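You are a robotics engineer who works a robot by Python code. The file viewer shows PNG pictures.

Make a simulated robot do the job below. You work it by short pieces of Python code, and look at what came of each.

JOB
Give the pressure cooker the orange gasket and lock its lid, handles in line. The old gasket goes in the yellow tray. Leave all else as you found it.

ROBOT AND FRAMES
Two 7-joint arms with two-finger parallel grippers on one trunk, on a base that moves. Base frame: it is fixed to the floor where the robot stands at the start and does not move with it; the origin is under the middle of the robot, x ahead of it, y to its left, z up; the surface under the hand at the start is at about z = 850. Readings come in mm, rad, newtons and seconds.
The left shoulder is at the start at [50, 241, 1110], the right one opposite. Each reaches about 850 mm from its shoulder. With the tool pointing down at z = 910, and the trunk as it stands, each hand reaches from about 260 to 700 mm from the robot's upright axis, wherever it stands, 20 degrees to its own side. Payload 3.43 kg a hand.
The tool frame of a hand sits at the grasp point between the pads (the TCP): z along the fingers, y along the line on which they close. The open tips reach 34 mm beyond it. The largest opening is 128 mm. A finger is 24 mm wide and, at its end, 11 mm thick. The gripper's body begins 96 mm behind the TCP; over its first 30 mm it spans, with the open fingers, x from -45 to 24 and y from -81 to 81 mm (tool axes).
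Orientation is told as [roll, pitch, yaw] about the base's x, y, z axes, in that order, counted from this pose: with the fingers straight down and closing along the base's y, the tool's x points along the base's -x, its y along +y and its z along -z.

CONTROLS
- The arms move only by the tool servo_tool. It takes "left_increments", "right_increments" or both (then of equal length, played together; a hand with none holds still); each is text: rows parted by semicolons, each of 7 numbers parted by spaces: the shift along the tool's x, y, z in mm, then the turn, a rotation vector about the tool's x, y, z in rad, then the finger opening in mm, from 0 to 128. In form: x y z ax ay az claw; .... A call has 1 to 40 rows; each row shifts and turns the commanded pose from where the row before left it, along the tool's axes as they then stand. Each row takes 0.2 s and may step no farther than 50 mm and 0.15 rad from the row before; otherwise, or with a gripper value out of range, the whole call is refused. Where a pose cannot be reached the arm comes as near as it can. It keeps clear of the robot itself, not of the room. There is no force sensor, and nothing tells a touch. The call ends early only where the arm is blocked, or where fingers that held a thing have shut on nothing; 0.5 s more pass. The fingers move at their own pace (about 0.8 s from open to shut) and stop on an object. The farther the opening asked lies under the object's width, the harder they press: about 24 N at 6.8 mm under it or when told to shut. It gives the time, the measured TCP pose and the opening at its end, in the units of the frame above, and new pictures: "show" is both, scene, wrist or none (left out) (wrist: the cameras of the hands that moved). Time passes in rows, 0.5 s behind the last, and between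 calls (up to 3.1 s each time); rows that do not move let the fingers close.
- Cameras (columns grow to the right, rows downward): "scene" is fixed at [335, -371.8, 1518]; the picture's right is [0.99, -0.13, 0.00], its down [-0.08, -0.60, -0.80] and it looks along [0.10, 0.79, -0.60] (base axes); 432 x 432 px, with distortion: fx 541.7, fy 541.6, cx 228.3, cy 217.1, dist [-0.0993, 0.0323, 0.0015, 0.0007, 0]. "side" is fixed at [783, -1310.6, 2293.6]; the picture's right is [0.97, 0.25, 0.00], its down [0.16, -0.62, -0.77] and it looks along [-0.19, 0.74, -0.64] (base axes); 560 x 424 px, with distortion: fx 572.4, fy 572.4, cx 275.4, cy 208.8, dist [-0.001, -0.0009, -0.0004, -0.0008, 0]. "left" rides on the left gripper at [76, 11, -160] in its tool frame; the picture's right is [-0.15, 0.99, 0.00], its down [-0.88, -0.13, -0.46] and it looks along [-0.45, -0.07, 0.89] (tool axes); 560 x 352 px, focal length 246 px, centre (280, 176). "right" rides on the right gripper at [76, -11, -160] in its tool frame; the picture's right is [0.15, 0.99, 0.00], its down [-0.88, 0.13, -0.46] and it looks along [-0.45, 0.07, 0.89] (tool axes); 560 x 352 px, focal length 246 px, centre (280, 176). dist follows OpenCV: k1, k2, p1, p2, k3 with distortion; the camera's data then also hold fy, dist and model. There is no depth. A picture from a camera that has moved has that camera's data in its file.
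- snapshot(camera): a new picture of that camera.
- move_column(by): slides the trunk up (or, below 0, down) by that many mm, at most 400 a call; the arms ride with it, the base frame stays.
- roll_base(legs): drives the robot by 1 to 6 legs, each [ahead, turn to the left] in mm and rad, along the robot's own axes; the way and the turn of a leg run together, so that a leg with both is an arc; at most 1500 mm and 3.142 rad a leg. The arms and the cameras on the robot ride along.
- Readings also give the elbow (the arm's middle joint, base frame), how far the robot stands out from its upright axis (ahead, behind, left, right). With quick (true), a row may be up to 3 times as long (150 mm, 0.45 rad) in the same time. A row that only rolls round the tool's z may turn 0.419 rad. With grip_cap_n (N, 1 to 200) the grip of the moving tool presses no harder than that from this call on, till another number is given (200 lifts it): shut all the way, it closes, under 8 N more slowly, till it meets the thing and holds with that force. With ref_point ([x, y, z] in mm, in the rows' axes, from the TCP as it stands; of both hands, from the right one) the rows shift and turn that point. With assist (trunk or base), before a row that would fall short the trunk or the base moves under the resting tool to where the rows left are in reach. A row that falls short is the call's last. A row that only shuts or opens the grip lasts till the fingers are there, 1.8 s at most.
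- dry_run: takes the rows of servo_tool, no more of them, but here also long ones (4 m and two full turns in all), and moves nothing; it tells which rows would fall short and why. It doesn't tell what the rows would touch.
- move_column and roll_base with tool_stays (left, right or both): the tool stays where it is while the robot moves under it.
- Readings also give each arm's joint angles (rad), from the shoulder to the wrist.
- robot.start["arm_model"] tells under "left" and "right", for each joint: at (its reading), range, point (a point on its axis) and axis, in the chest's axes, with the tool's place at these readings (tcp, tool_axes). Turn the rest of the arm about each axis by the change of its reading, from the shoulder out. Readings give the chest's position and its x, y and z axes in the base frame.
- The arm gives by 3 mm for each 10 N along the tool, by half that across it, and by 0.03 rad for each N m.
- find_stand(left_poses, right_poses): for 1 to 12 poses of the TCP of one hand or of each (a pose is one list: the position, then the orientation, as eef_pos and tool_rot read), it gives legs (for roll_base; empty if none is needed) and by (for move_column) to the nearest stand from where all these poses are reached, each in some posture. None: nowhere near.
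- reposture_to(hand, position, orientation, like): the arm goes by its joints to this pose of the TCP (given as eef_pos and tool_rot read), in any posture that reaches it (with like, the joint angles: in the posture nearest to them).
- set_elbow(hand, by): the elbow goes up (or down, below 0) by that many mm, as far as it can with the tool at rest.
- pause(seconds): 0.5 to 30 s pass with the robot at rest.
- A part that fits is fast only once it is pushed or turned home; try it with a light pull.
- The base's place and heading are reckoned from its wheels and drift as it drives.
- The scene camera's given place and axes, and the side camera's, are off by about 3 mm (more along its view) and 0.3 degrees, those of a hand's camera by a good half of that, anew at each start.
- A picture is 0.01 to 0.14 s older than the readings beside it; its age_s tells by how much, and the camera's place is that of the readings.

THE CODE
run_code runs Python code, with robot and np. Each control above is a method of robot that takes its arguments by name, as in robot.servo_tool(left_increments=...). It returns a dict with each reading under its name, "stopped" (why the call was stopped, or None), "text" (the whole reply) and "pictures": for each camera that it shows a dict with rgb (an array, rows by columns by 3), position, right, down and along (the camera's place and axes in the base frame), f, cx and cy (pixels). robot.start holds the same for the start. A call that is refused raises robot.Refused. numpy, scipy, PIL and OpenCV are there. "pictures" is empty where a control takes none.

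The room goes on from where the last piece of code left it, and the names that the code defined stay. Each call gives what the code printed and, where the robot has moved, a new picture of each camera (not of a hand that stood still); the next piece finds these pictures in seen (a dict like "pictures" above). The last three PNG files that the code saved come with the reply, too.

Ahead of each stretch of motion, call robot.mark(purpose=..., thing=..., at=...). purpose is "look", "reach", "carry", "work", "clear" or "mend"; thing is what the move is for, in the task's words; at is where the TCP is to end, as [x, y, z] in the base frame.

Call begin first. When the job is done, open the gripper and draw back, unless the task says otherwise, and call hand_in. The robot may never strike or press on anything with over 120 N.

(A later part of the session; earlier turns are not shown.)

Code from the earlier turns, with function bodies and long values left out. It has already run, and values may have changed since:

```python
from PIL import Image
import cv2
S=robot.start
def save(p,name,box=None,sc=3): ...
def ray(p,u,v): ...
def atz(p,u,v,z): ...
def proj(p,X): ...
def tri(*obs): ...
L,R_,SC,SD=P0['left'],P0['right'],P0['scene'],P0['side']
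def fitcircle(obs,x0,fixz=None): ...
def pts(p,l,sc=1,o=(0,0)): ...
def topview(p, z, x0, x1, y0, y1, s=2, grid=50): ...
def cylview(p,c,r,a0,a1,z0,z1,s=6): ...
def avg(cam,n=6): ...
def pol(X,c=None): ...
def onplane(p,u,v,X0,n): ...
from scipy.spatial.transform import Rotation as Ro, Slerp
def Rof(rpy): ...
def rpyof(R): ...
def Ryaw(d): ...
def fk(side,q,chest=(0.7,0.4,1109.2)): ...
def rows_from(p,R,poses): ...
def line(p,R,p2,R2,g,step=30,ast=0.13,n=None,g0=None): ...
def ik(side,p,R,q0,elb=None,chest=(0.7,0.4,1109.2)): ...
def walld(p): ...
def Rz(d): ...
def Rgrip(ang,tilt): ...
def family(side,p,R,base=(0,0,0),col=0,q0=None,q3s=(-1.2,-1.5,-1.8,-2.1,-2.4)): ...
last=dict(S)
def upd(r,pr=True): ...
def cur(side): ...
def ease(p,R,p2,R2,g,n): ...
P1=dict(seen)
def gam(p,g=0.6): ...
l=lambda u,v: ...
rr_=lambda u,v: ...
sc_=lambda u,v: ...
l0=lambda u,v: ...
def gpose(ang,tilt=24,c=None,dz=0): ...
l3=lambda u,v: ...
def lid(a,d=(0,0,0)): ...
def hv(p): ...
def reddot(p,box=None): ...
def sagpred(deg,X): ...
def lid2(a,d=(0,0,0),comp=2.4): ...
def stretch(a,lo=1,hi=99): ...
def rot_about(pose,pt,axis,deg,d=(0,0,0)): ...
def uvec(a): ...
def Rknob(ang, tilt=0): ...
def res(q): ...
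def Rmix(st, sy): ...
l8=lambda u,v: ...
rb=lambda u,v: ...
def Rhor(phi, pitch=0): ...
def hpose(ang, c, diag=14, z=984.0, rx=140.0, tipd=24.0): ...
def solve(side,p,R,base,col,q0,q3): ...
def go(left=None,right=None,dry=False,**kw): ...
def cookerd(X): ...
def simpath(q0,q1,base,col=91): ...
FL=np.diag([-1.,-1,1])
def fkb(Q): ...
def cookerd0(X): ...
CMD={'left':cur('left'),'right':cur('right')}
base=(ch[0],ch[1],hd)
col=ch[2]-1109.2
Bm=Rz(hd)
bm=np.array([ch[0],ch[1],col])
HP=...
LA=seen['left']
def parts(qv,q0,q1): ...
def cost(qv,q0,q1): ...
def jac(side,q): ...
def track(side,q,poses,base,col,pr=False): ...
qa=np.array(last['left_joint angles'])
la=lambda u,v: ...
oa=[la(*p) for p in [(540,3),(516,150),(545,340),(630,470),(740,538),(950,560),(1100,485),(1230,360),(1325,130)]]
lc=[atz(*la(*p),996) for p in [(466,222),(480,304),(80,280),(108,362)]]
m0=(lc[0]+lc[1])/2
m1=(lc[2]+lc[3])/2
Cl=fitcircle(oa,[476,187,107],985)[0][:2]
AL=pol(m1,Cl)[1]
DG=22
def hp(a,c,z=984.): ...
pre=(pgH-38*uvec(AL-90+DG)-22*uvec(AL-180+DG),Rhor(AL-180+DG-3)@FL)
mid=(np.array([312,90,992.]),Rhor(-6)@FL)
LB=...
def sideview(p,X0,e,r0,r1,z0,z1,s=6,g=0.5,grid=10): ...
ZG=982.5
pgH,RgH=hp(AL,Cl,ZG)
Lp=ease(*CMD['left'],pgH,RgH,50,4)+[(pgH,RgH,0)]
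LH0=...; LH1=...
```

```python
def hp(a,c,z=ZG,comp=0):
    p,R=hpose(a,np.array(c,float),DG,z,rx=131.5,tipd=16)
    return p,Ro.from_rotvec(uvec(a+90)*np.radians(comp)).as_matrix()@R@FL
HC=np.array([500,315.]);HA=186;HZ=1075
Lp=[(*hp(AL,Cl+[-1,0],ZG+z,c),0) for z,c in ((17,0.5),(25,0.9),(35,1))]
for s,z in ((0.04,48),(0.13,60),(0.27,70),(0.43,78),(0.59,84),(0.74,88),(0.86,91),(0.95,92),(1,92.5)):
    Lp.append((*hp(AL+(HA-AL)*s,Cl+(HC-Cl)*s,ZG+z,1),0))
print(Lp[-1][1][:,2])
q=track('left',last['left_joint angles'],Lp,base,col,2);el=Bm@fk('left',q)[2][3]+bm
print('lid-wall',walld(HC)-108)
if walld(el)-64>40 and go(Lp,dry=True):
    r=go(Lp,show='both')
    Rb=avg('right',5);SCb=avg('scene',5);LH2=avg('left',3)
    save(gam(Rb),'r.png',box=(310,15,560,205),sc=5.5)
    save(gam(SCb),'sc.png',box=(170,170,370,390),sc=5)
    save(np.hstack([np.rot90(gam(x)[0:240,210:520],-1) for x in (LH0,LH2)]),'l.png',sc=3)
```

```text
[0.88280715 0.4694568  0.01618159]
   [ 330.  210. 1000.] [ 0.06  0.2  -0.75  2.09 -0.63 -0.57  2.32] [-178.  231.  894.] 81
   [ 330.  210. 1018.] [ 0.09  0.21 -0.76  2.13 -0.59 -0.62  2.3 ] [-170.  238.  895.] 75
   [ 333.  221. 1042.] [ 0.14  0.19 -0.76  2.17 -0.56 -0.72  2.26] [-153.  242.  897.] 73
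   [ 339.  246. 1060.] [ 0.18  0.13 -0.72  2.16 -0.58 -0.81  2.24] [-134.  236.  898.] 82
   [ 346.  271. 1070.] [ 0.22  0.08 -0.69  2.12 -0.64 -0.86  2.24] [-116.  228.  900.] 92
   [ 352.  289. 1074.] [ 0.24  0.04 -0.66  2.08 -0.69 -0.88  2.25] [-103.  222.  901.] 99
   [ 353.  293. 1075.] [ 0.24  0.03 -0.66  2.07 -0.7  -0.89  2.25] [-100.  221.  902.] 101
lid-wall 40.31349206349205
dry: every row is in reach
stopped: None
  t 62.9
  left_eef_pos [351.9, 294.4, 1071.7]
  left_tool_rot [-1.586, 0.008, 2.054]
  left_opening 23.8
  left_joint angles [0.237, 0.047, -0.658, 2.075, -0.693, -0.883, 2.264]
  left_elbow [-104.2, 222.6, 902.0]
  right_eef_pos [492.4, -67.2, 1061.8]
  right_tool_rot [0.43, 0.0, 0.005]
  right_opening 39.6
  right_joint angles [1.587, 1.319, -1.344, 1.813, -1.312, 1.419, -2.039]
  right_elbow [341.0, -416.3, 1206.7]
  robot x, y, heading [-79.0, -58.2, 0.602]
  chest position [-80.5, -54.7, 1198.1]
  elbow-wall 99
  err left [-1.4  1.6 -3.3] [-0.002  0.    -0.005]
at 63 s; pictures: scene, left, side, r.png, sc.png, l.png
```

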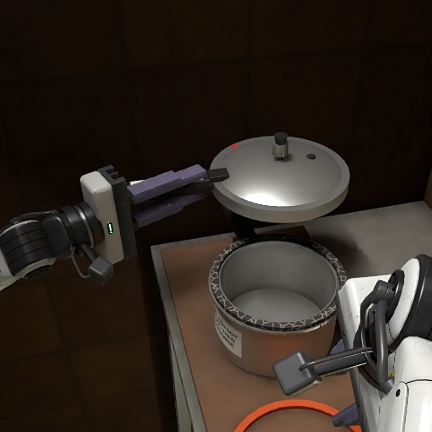

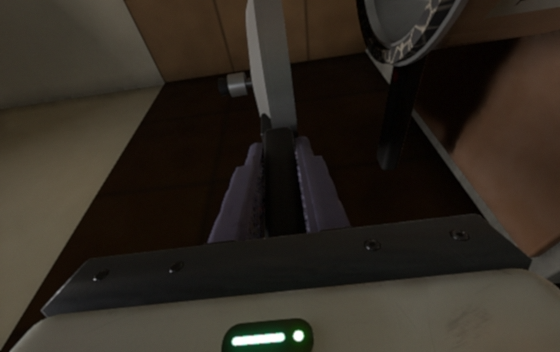

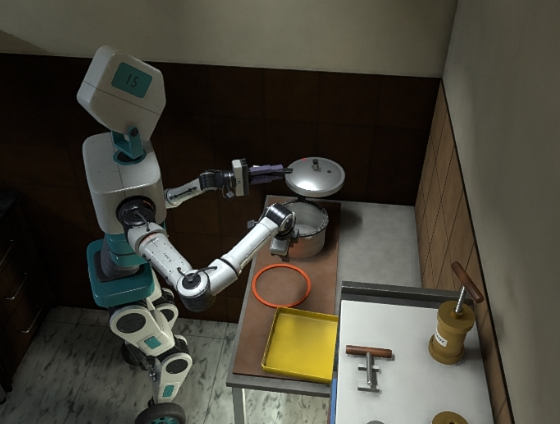

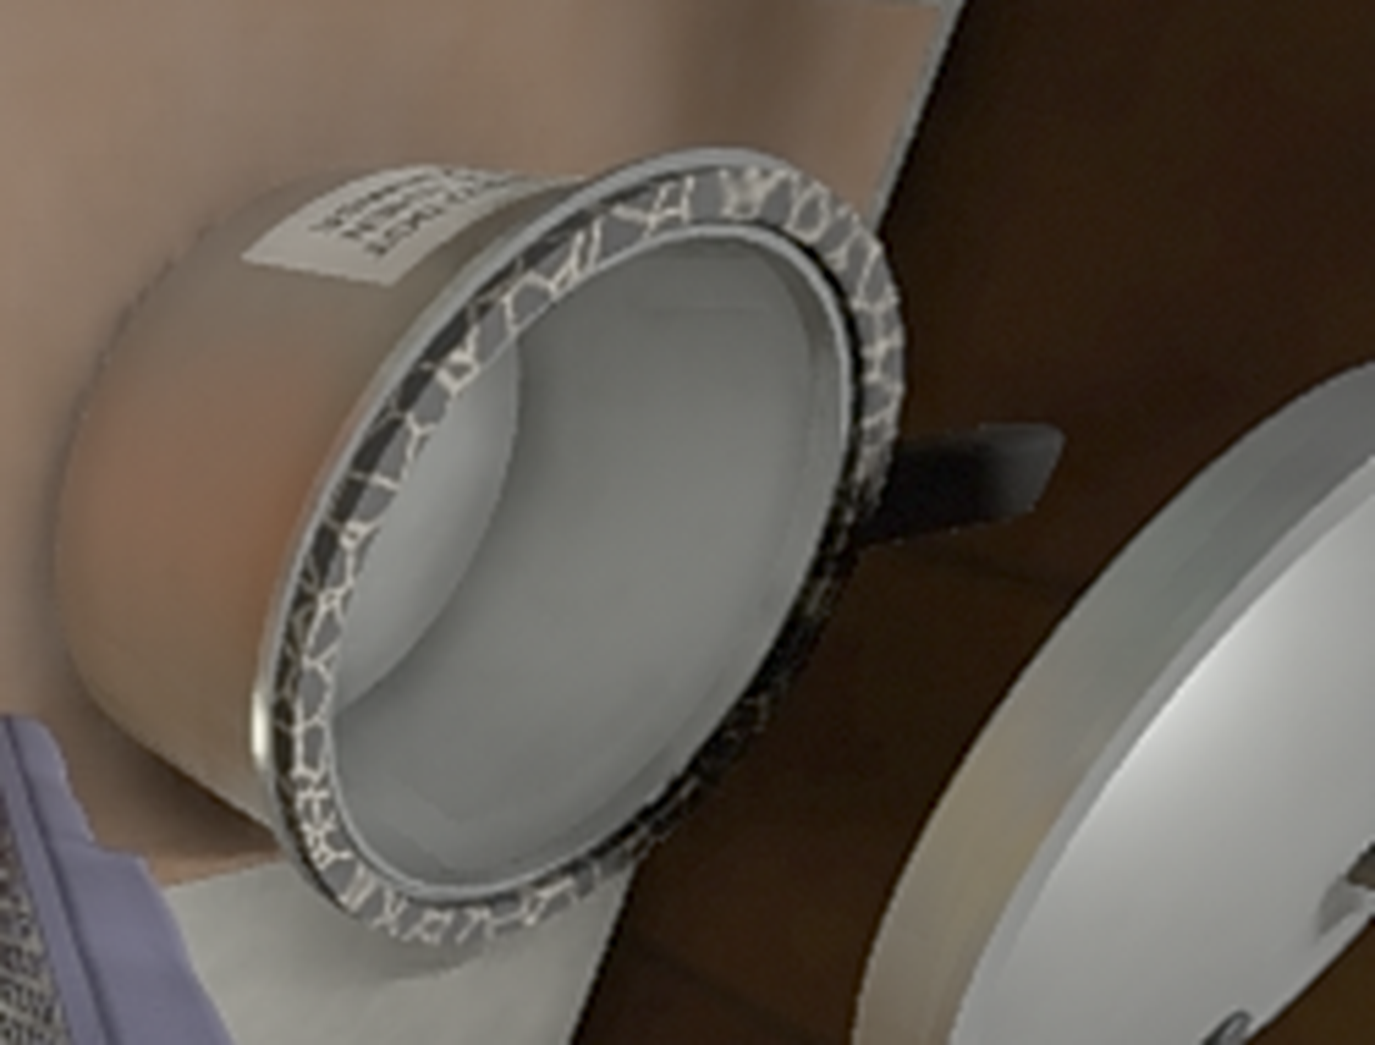

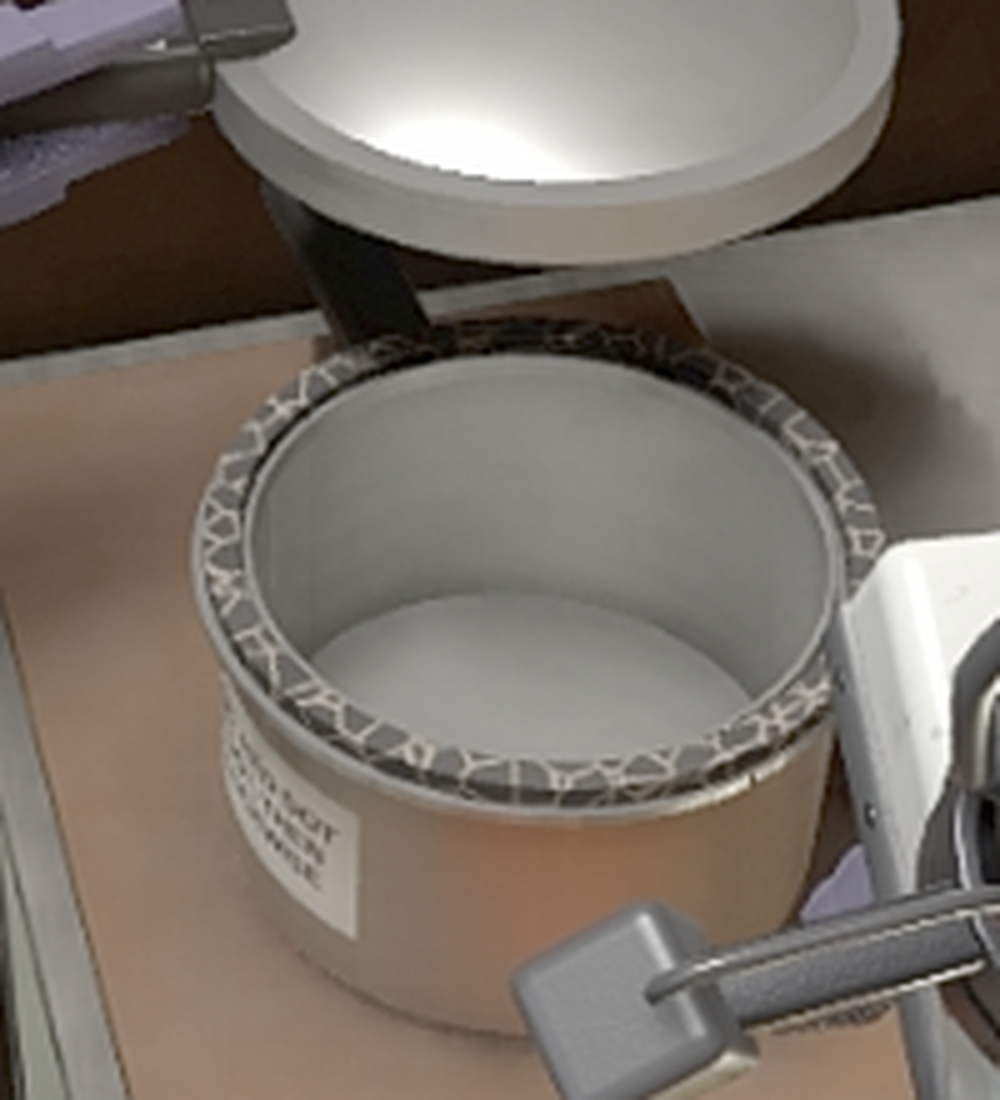

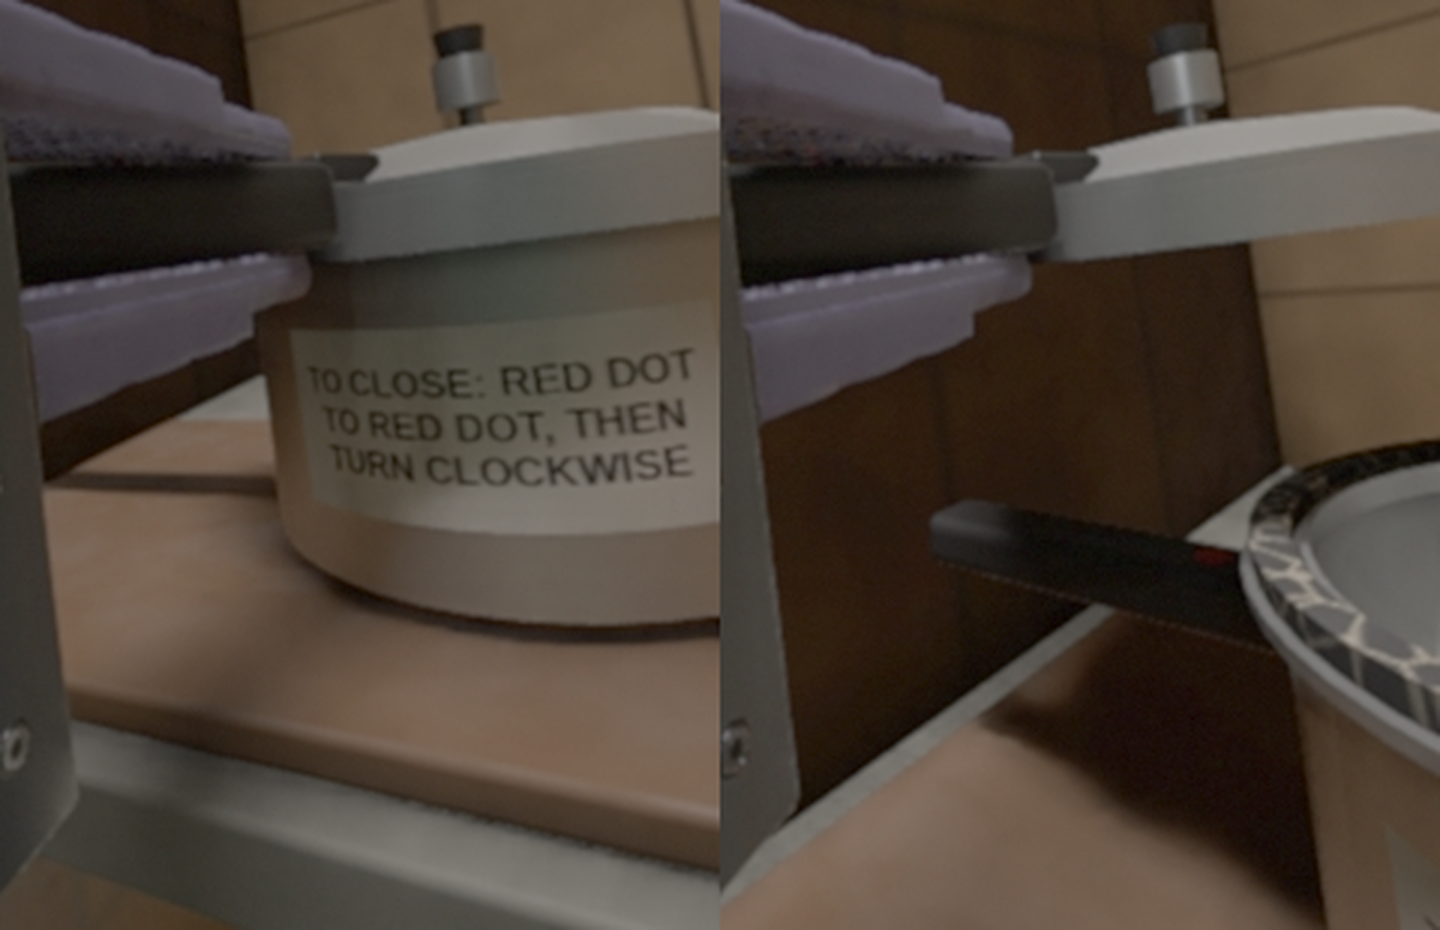

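```python
RW=Rb;SCW=SCb
rw=lambda u,v:(RW,310+u/5.5,15+v/5.5)
G0=np.array([477,93.,1040.])
robot.mark(purpose='reach',thing='old gasket',at=[477,93,1008])
CMD['right']=cur('right')
p0,R0r=CMD['right']
Rp=ease(p0,R0r,G0,Ryaw(0),36,7)
if go(right=Rp,dry=True): r=go(right=Rp,show='both')
RG=avg('right',5)
save(gam(RG),'r.png',box=(230,0,560,250),sc=4.2)
Image.fromarray(np.hstack([topview(L,893,460,780,-440,-120,2.2,20*2),topview(P1['right'],893,460,780,-440,-120,2.2,20*2)])).save('a.png')
```

```text
dry: every row is in reach
stopped: None
  t 64.9
  left_eef_pos [352.0, 294.2, 1071.5]
  left_tool_rot [-1.586, 0.007, 2.059]
  left_opening 23.8
  left_joint angles [0.237, 0.04, -0.658, 2.072, -0.7, -0.885, 2.264]
  left_elbow [-103.2, 220.1, 897.2]
  right_eef_pos [476.1, 94.3, 1039.7]
  right_tool_rot [0.001, 0.002, -0.002]
  right_opening 35.8
  right_joint angles [1.67, 0.557, -1.484, 1.339, -1.518, 1.726, -1.751]
  right_elbow [405.2, -192.8, 1225.9]
  robot x, y, heading [-79.0, -58.2, 0.602]
  chest position [-80.5, -54.9, 1198.2]
  elbow-wall 101
  err right [-0.9  1.3 -0.3] [ 0.001  0.002 -0.002]
at 65 s; pictures: scene, right, side, r.png, a.png
```

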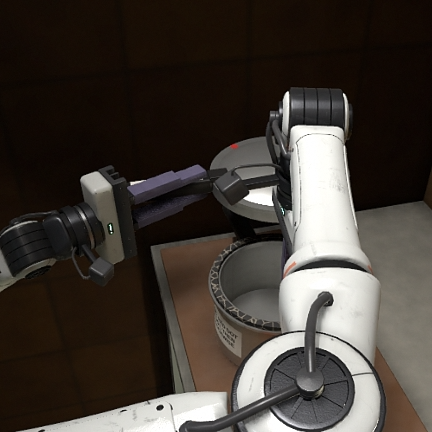

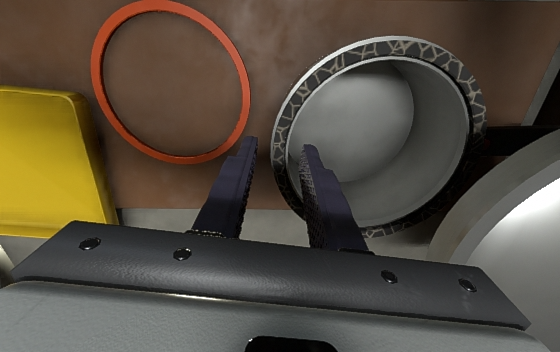

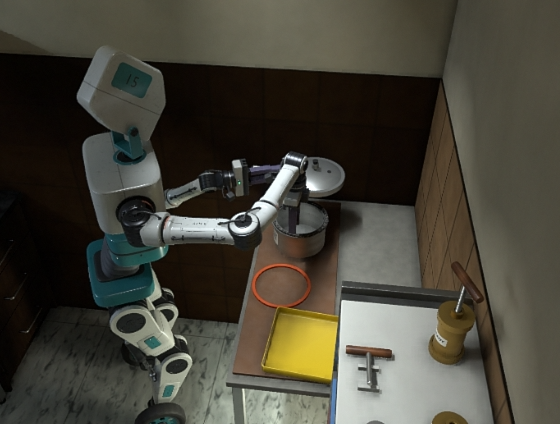

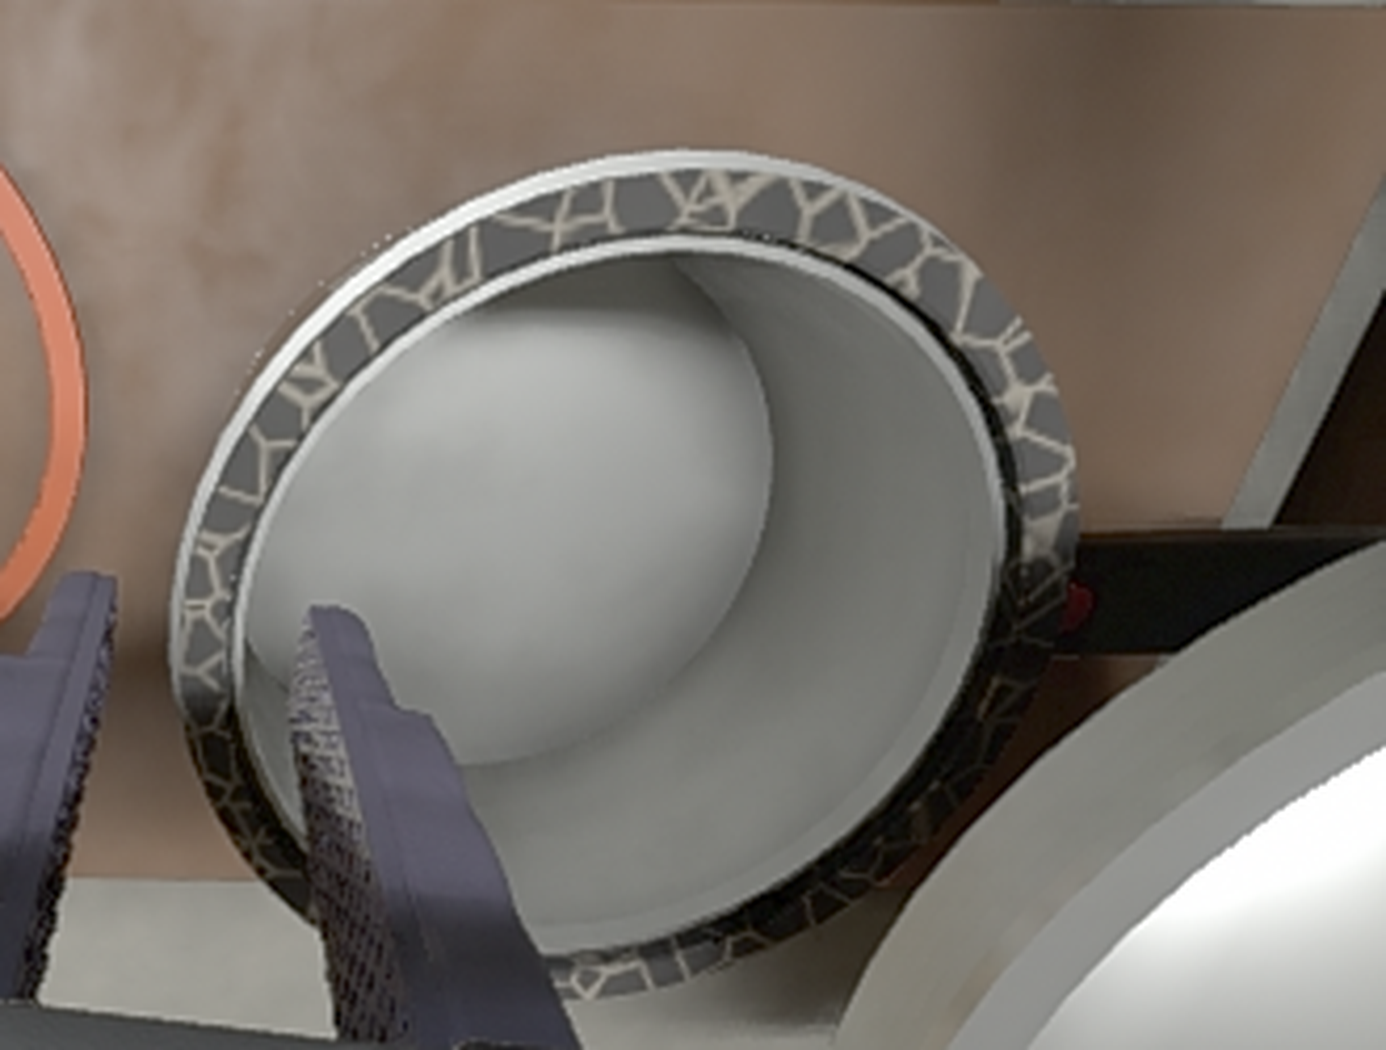

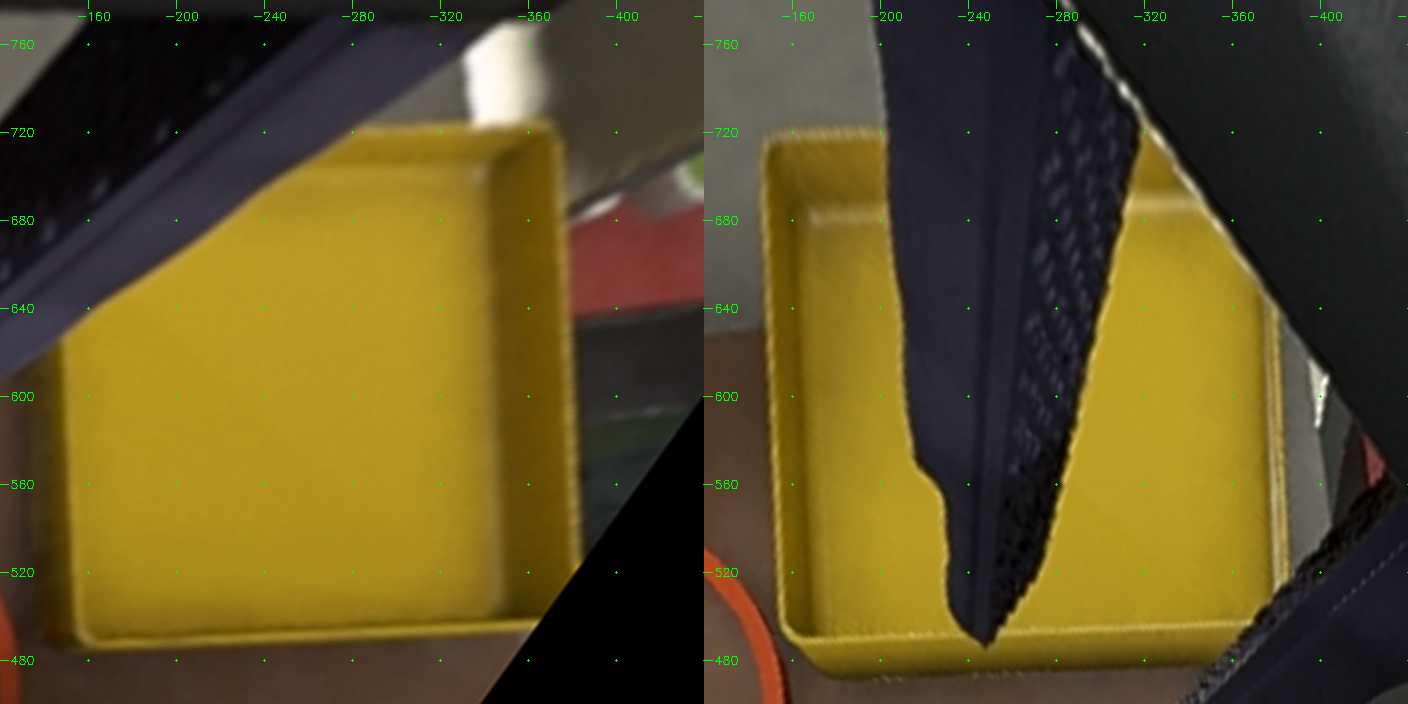

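```python
rg=lambda u,v:(RG,230+u/4.2,v/4.2)
oo=[rg(*p) for p in [(975,268),(1050,385),(1078,500),(1040,670),(640,995),(240,855),(186,620),(250,420),(400,270),(600,178),(780,175)]]+[rw(*p) for p in [(880,245),(905,350),(850,575),(700,810),(480,946),(300,690),(392,440),(560,240)]]
print('outer top',fitcircle(oo,[477,187,99,980]))
oi=[rg(*p) for p in [(229,600),(310,420),(500,273),(700,231),(1022,520),(955,340)]]+[rw(*p) for p in [(332,700),(400,480),(520,335),(862,350)]]
print('inner top',fitcircle(oi,[477,187,88,980]))
print('features',tri(rg(735,215),rw(752,208)),tri(rg(1015,408),rw(880,300)),tri(rg(310,385),rw(458,372)),tri(rg(212,606),rw(328,603)),tri(rg(600,980),rw(540,912)),tri(rg(558,228),rw(655,216)))
of=[rg(*p) for p in [(168,620),(215,450),(330,290),(500,187),(690,150),(830,175)]]+[rw(*p) for p in [(720,148),(620,170),(310,885)]]
print('flange outer',fitcircle(of,[477,187,102,970]),fitcircle(of[:6],[477,187,102],970)[0])
ofi=[rg(*p) for p in [(245,620),(320,435),(500,292),(700,252),(900,315),(996,520),(930,740),(760,895),(580,953)]]+[rw(*p) for p in [(720,238),(838,380),(770,650),(600,835),(450,886)]]
print('flange inner',fitcircle(ofi,[477,187,85,972]))
save(gam(RG),'r.png',box=(430,50,500,180),sc=9)
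```

```text
outer top (array([479.8, 187.2,  99. , 982.7]), array([-0.3, -0.9,  0. , -1.1,  0.7, -0.4, -1.5,  0.3, -0.4,  0.1, -0.4,
        0.8,  1.4, -1.4,  0.7,  0.8, -0.6,  0.3,  1.7]))
inner top (array([479.4, 186.8,  88.2, 982. ]), array([ 0.1,  0.4, -0.1, -0.3,  0.3,  0.4, -0.9,  1.4, -1. , -0.3]))
features (array([388.5, 181.5, 980.7]), [0.1, 0.1]) (array([407.1, 252.7, 976.8]), [7.1, 7.1]) (array([430.2, 107.7, 981.9]), [0.2, 0.2]) (array([481.2,  95.2, 978.6]), [0.4, 0.4]) (array([569.9, 214. , 981.8]), [0.6, 0.6]) (array([395. , 148.4, 982.9]), [0.7, 0.7])
flange outer (array([478.2, 186.1, 100.5, 973.2]), array([ 0.2, -0.5,  0.4, -0.2, -0.2, -0.2,  0.4, -0.1, -0. ])) [479.3 187.5 101.8]
flange inner (array([479.3, 188.2,  84.8, 977.3]), array([ 0.3,  0.5, -0.1, -0.6,  0.9, -0. , -0.3,  0.4,  2.6, -0.2, -1. ,
        1.2, -1.9, -1.9]))
at 65 s; pictures: r.png
```

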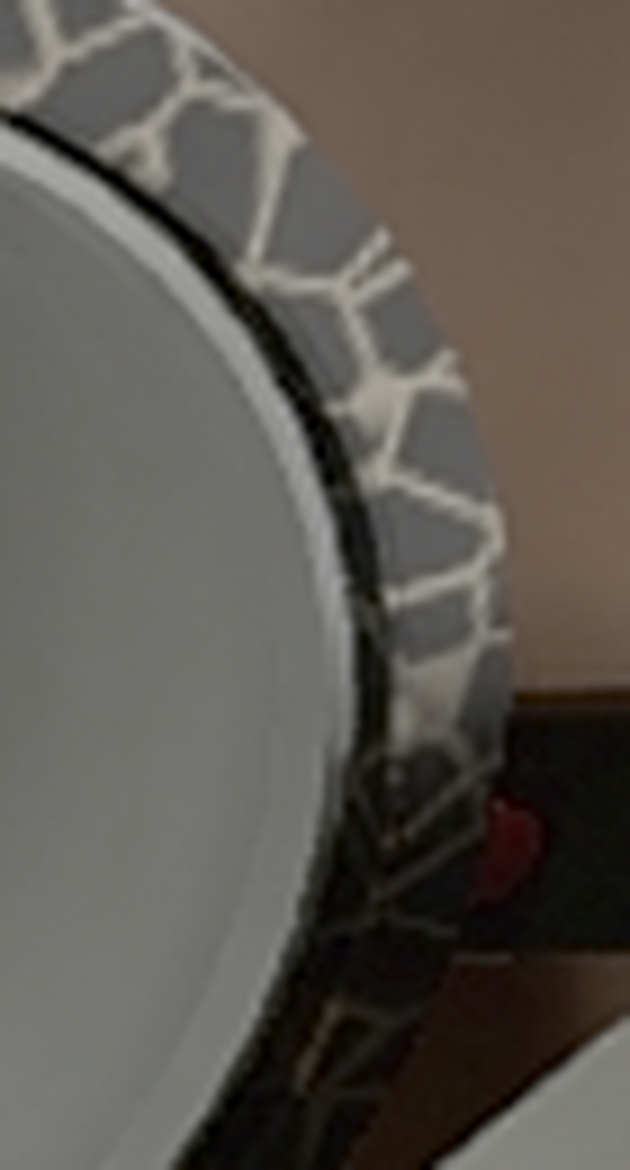

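```python
def polar(p,c,z,a0,a1,r0=65,r1=112,s=7,g=0.5,sa=3.8):
    an=np.radians(np.arange(a0,a1,1/sa));rs=np.arange(r1,r0,-1/s);Rr,A=np.meshgrid(rs,an,indexing='ij')
    X=np.stack([c[0]+(Rr*np.cos(A)).ravel(),c[1]+(Rr*np.sin(A)).ravel(),np.full(A.size,z)],1)
    uv=proj(p,X).reshape(*A.shape,2).astype(np.float32)-0.5
    im=cv2.remap(gam(p,g).astype(np.uint8),uv[...,0],uv[...,1],cv2.INTER_CUBIC)
    for a in range(int(np.ceil(a0/30))*30,a1,30):
        u=int((a-a0)*sa);cv2.putText(im,str(a),(u,12),0,0.4,(0,255,0))
        for rr in range(int(np.ceil(r0/5))*5,r1,5):
            v=int((r1-rr)*s);cv2.circle(im,(u,v),1,(0,255,0),-1);cv2.putText(im,str(rr),(0,v+4),0,0.4,(0,255,0))
    return im
LH2=avg('left',6)
Image.fromarray(np.vstack([polar(RG,(479.5,187),982,-90,270),polar(RW,(479.5,187),982,-90,270),polar(SCW,(479.5,181),982,-90,270)])).save('a.png')
# far inner face as seen by the left hand's camera
def cylv(p,c,r,a0,a1,z0,z1,s=10):
    im=cylview(dict(p,rgb=gam(p,0.5)),c,r,a0,a1,z0,z1,s);im=np.clip(im,0,255).astype(np.uint8).copy()
    for z in range(z0,z1,5):
        v=int((z1-z)*s);cv2.putText(im,str(z),(0,v+4),0,0.4,(0,255,0))
        for u in range(50,im.shape[1],100):cv2.circle(im,(u,v),1,(0,255,0),-1)
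    return im
Image.fromarray(np.vstack([cylv(LH2,(477,186.4),88,10,90,955,995)[:,:1200],cylv(LH2,(477,186.4),99,110,190,955,995)[:,:1200],cylv(LH1,(477,186.4),99,160,240,955,995)[:,:1200]])).save('b.png')
```

```text
at 65 s; pictures: a.png, b.png
```

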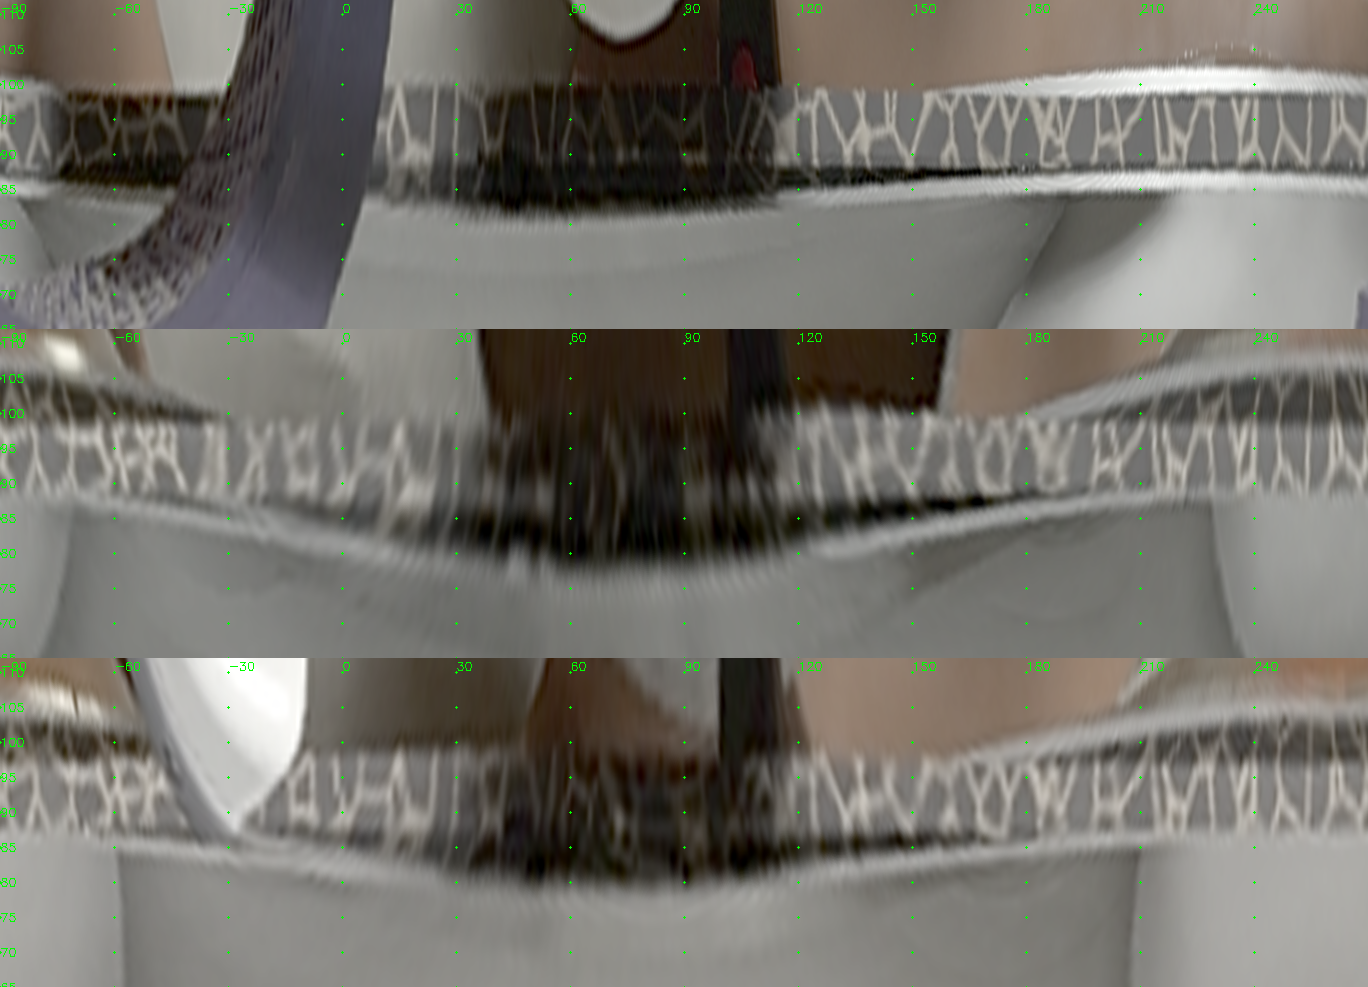

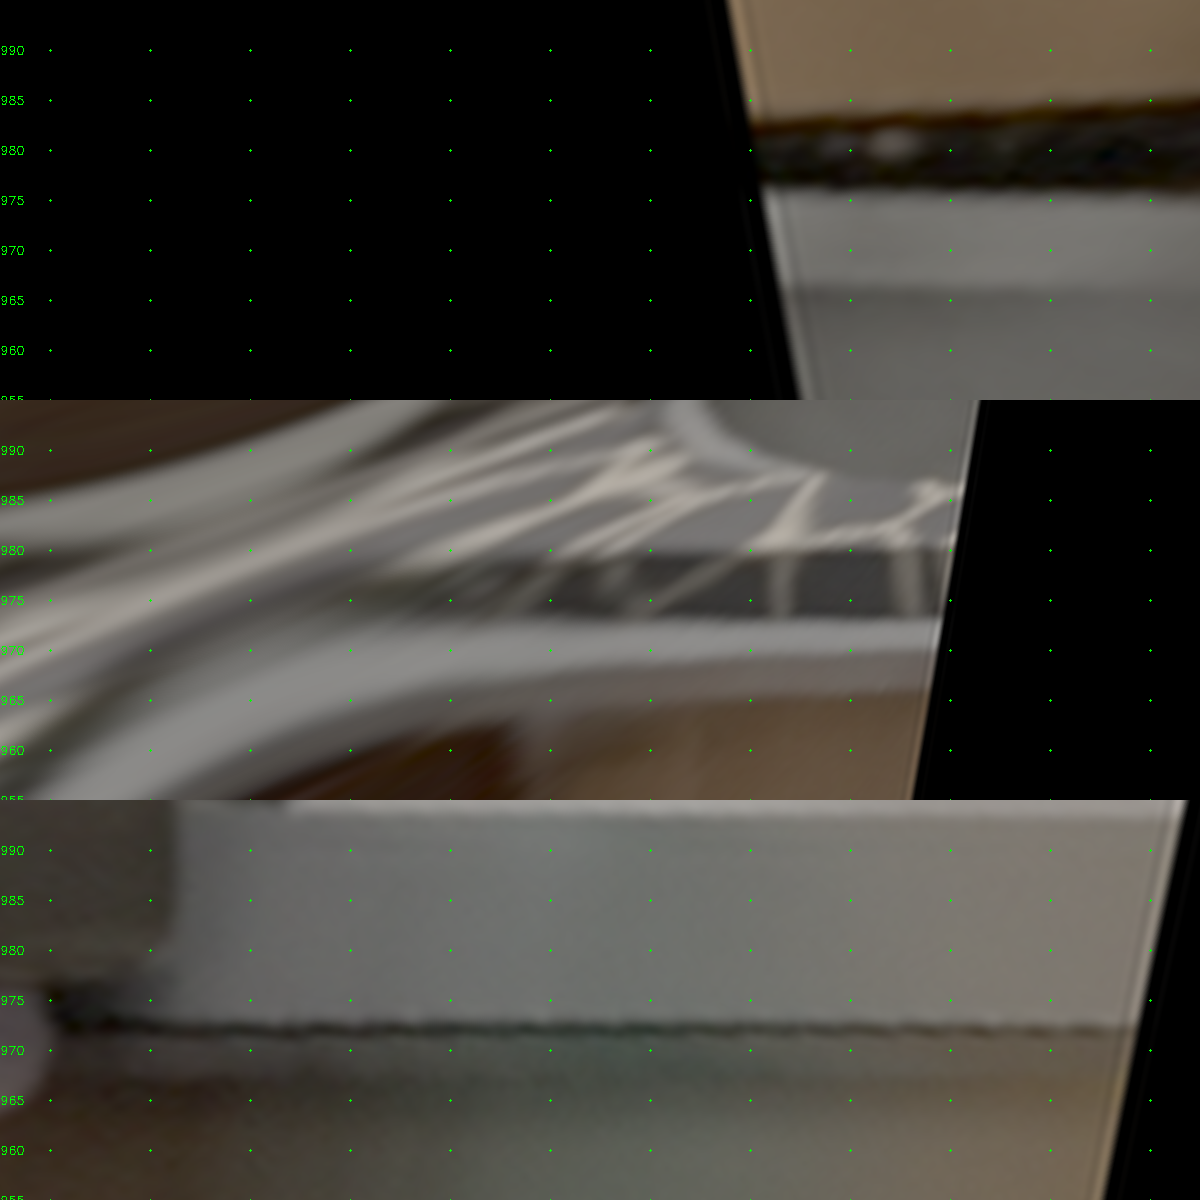

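```python
def crop(p,cx,cy,w=24,h=24,sc=14,g=0.5):
    a=gam(p,g)[cy-h//2:cy+h//2,cx-w//2:cx+w//2].astype(np.uint8)
    return cv2.resize(a,None,fx=sc,fy=sc,interpolation=cv2.INTER_CUBIC)
def toolpix(p,pose,X): return proj(p,[pose[0]+pose[1]@np.array(x,float) for x in X])
poseS=(np.array(S['right_eef_pos']),Rof(S['right_tool_rot']));poseG=cur('right')
ims=[]
for p,pose,op in ((R_,poseS,128),(RG,poseG,35.8)):
    for sy in (-1,1):
        uv=toolpix(p,pose,[(12,sy*op/2,34),(12,sy*(op/2+11),34),(-12,sy*op/2,34)]);cx,cy=int(uv[0,0]),int(uv[0,1])+14
        im=crop(p,cx,cy,28,48,12)
        for u,v in uv:cv2.circle(im,(int((u-cx+14)*12),int((v-cy+24)*12)),3,(0,255,0),-1)
        ims.append(im);print(uv.round(1).tolist(),cx-14,cy-24)
Image.fromarray(np.hstack(ims)).save('a.png')
print(poseG[1].T@(RG['position']-poseG[0]))
```

```text
[[205.3, 127.4], [191.5, 125.4], [205.1, 154.8]] 191 117
[[359.4, 149.0], [372.1, 150.8], [351.5, 174.4]] 345 139
[[260.8, 133.0], [247.3, 131.1], [257.6, 159.9]] 246 123
[[304.1, 139.2], [317.2, 141.1], [298.8, 165.5]] 290 129
[  73.39650745  -11.28661808 -159.56489259]
at 65 s; pictures: a.png
```

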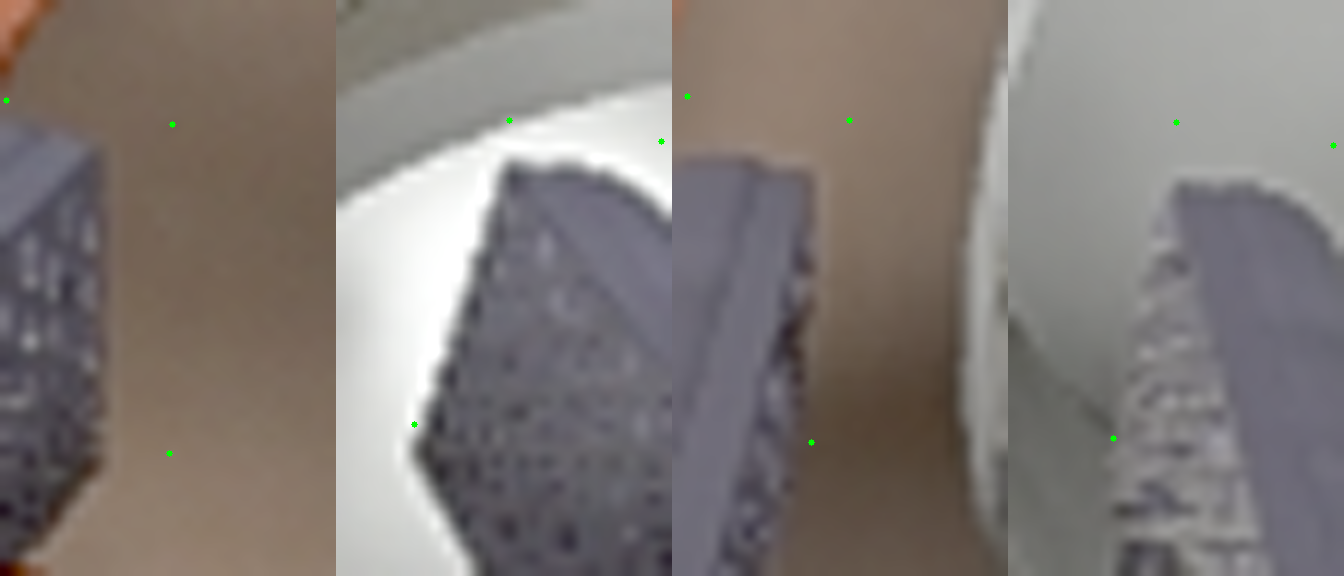

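```python
def toolcam(p,pose,dy=0):
    return dict(p,position=pose[1].T@(p['position']-pose[0])-[0,dy,0],right=pose[1].T@p['right'],down=pose[1].T@p['down'],along=pose[1].T@p['along'])
cn={}
for nm,sy,a,b in (('L',-1,(199.6,129.5),(257.7,137.3)),('R',1,(359.25,152.5),(303.9,144.25)),('Rb',1,(345+74/12,139+457/12),(290+103/12,129+470/12))):
    cn[nm]=tri((toolcam(RG,poseG,sy*64),*a),(toolcam(RG,poseG,sy*17.9),*b));print(nm,cn[nm])
TB=np.array([(cn['R'][0][0]+cn['Rb'][0][0])/2,(cn['L'][0][1]+cn['R'][0][1])/2,0]);print('apparent finger centre',TB)
CR=np.array([479.5,187.0])   # ring centre as the right camera sees it
tgt=np.array([CR[0]+TB[0],CR[1]-TB[1]-93.1,1018.]);print(tgt)
off=cur('right')[0]-CMD['right'][0]
r=go(right=ease(*CMD['right'],tgt-off,Ryaw(0),16,3),show='wrist')
RG2=avg('right',5)
save(gam(RG2),'r.png',box=(245,105,325,205),sc=11)
Image.fromarray(polar(RG2,CR,982,-90,270)).save('a.png')
```

```text
L (array([ 9.2, -1.9, 30.1]), [0.2, 0.2])
R (array([ 9.6, -0.2, 28. ]), [0.1, 0.1])
Rb (array([-12.6,  -0.6,  27.9]), [0.8, 0.8])
apparent finger centre [-1.5  -1.05  0.  ]
[ 478.     94.95 1018.  ]
stopped: None
  t 65.9
  left_eef_pos [351.9, 294.6, 1071.5]
  left_tool_rot [-1.586, 0.007, 2.061]
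  left_opening 23.8
  left_joint angles [0.237, 0.04, -0.658, 2.072, -0.7, -0.885, 2.264]
  left_elbow [-105.1, 222.1, 901.7]
  right_eef_pos [479.4, 94.9, 1016.5]
  right_tool_rot [0.0, 0.002, -0.002]
  right_opening 15.4
  right_joint angles [1.635, 0.562, -1.496, 1.346, -1.539, 1.689, -1.752]
  right_elbow [405.8, -195.4, 1219.1]
  robot x, y, heading [-79.0, -58.2, 0.602]
  chest position [-80.6, -54.6, 1198.2]
  elbow-wall 99
  err right [ 0.5  1.2 -1.8] [ 0.     0.002 -0.002]
at 66 s; pictures: scene, right, side, r.png, a.png
```

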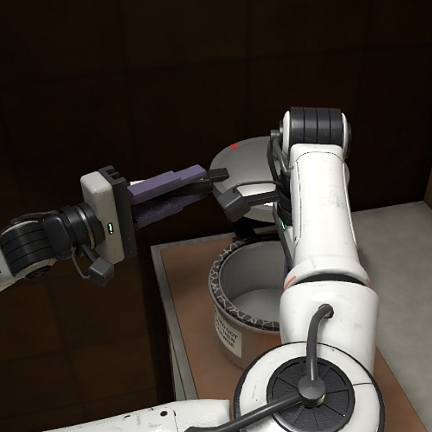

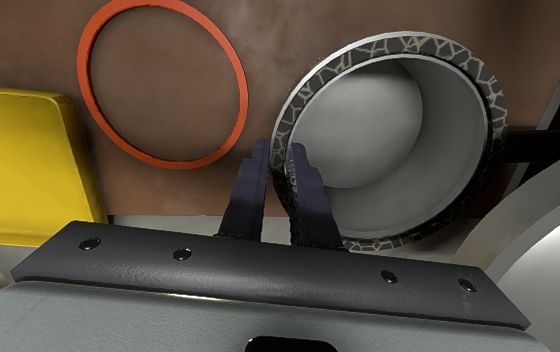

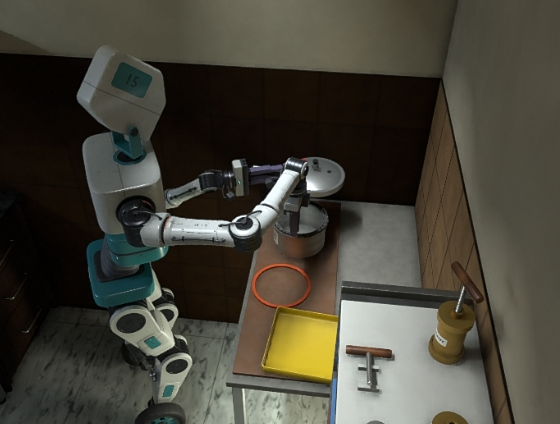

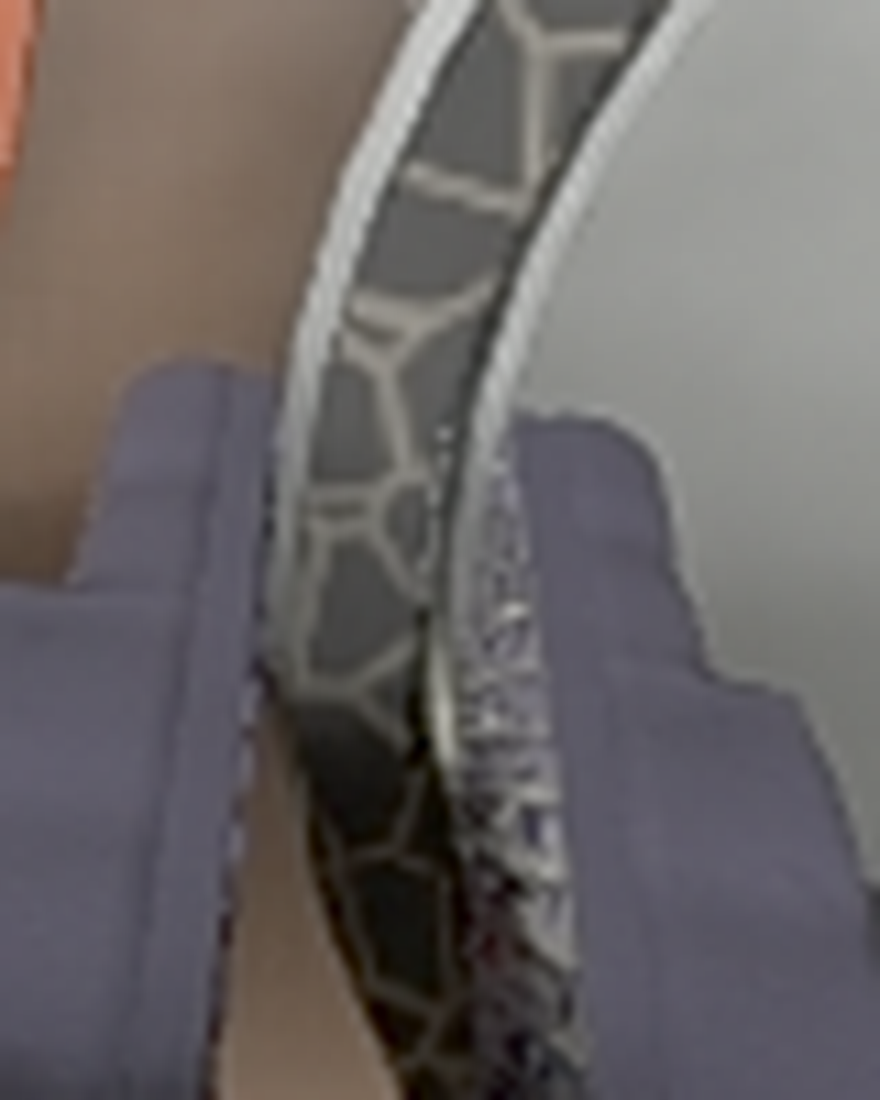

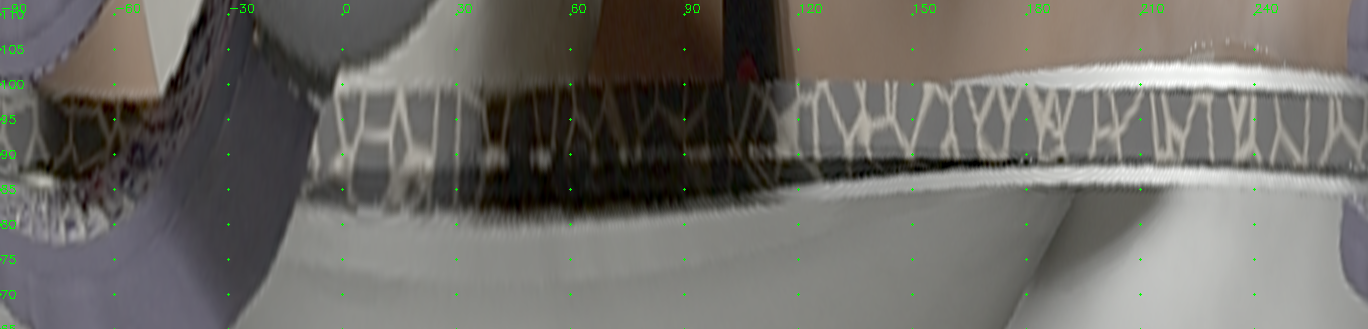

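```python
p0,R0r=CMD['right'];p1=p0+[-1,-0.5,-8.3]
r=go(right=[(p0+[-0.7,-0.5,-3.5],R0r,16),(p0+[-1,-0.5,-6.5],R0r,16),(p1,R0r,16),(p1,R0r,16),(p1,R0r,0)],show='wrist')
RG3=avg('right',4);PGo=cur('right')
save(gam(RG3),'r.png',box=(245,105,325,205),sc=9)
Image.fromarray(polar(RG3,CR,982,-90,270)).save('a.png')
```

```text
stopped: None
  t 67.3
  left_eef_pos [351.9, 294.5, 1071.4]
  left_tool_rot [-1.586, 0.007, 2.061]
  left_opening 23.8
  left_joint angles [0.237, 0.04, -0.658, 2.072, -0.7, -0.885, 2.264]
  left_elbow [-105.1, 222.1, 901.7]
  right_eef_pos [478.9, 94.5, 1009.7]
  right_tool_rot [0.0, 0.004, 0.0]
  right_opening 9.3
  right_joint angles [1.623, 0.565, -1.501, 1.353, -1.546, 1.677, -1.751]
  right_elbow [404.7, -193.6, 1215.8]
  robot x, y, heading [-79.0, -58.2, 0.602]
  chest position [-80.6, -54.6, 1198.1]
  elbow-wall 99
  err right [ 1.   1.3 -0.3] [-0.     0.004 -0.   ]
at 67 s; pictures: scene, right, side, r.png, a.png
```

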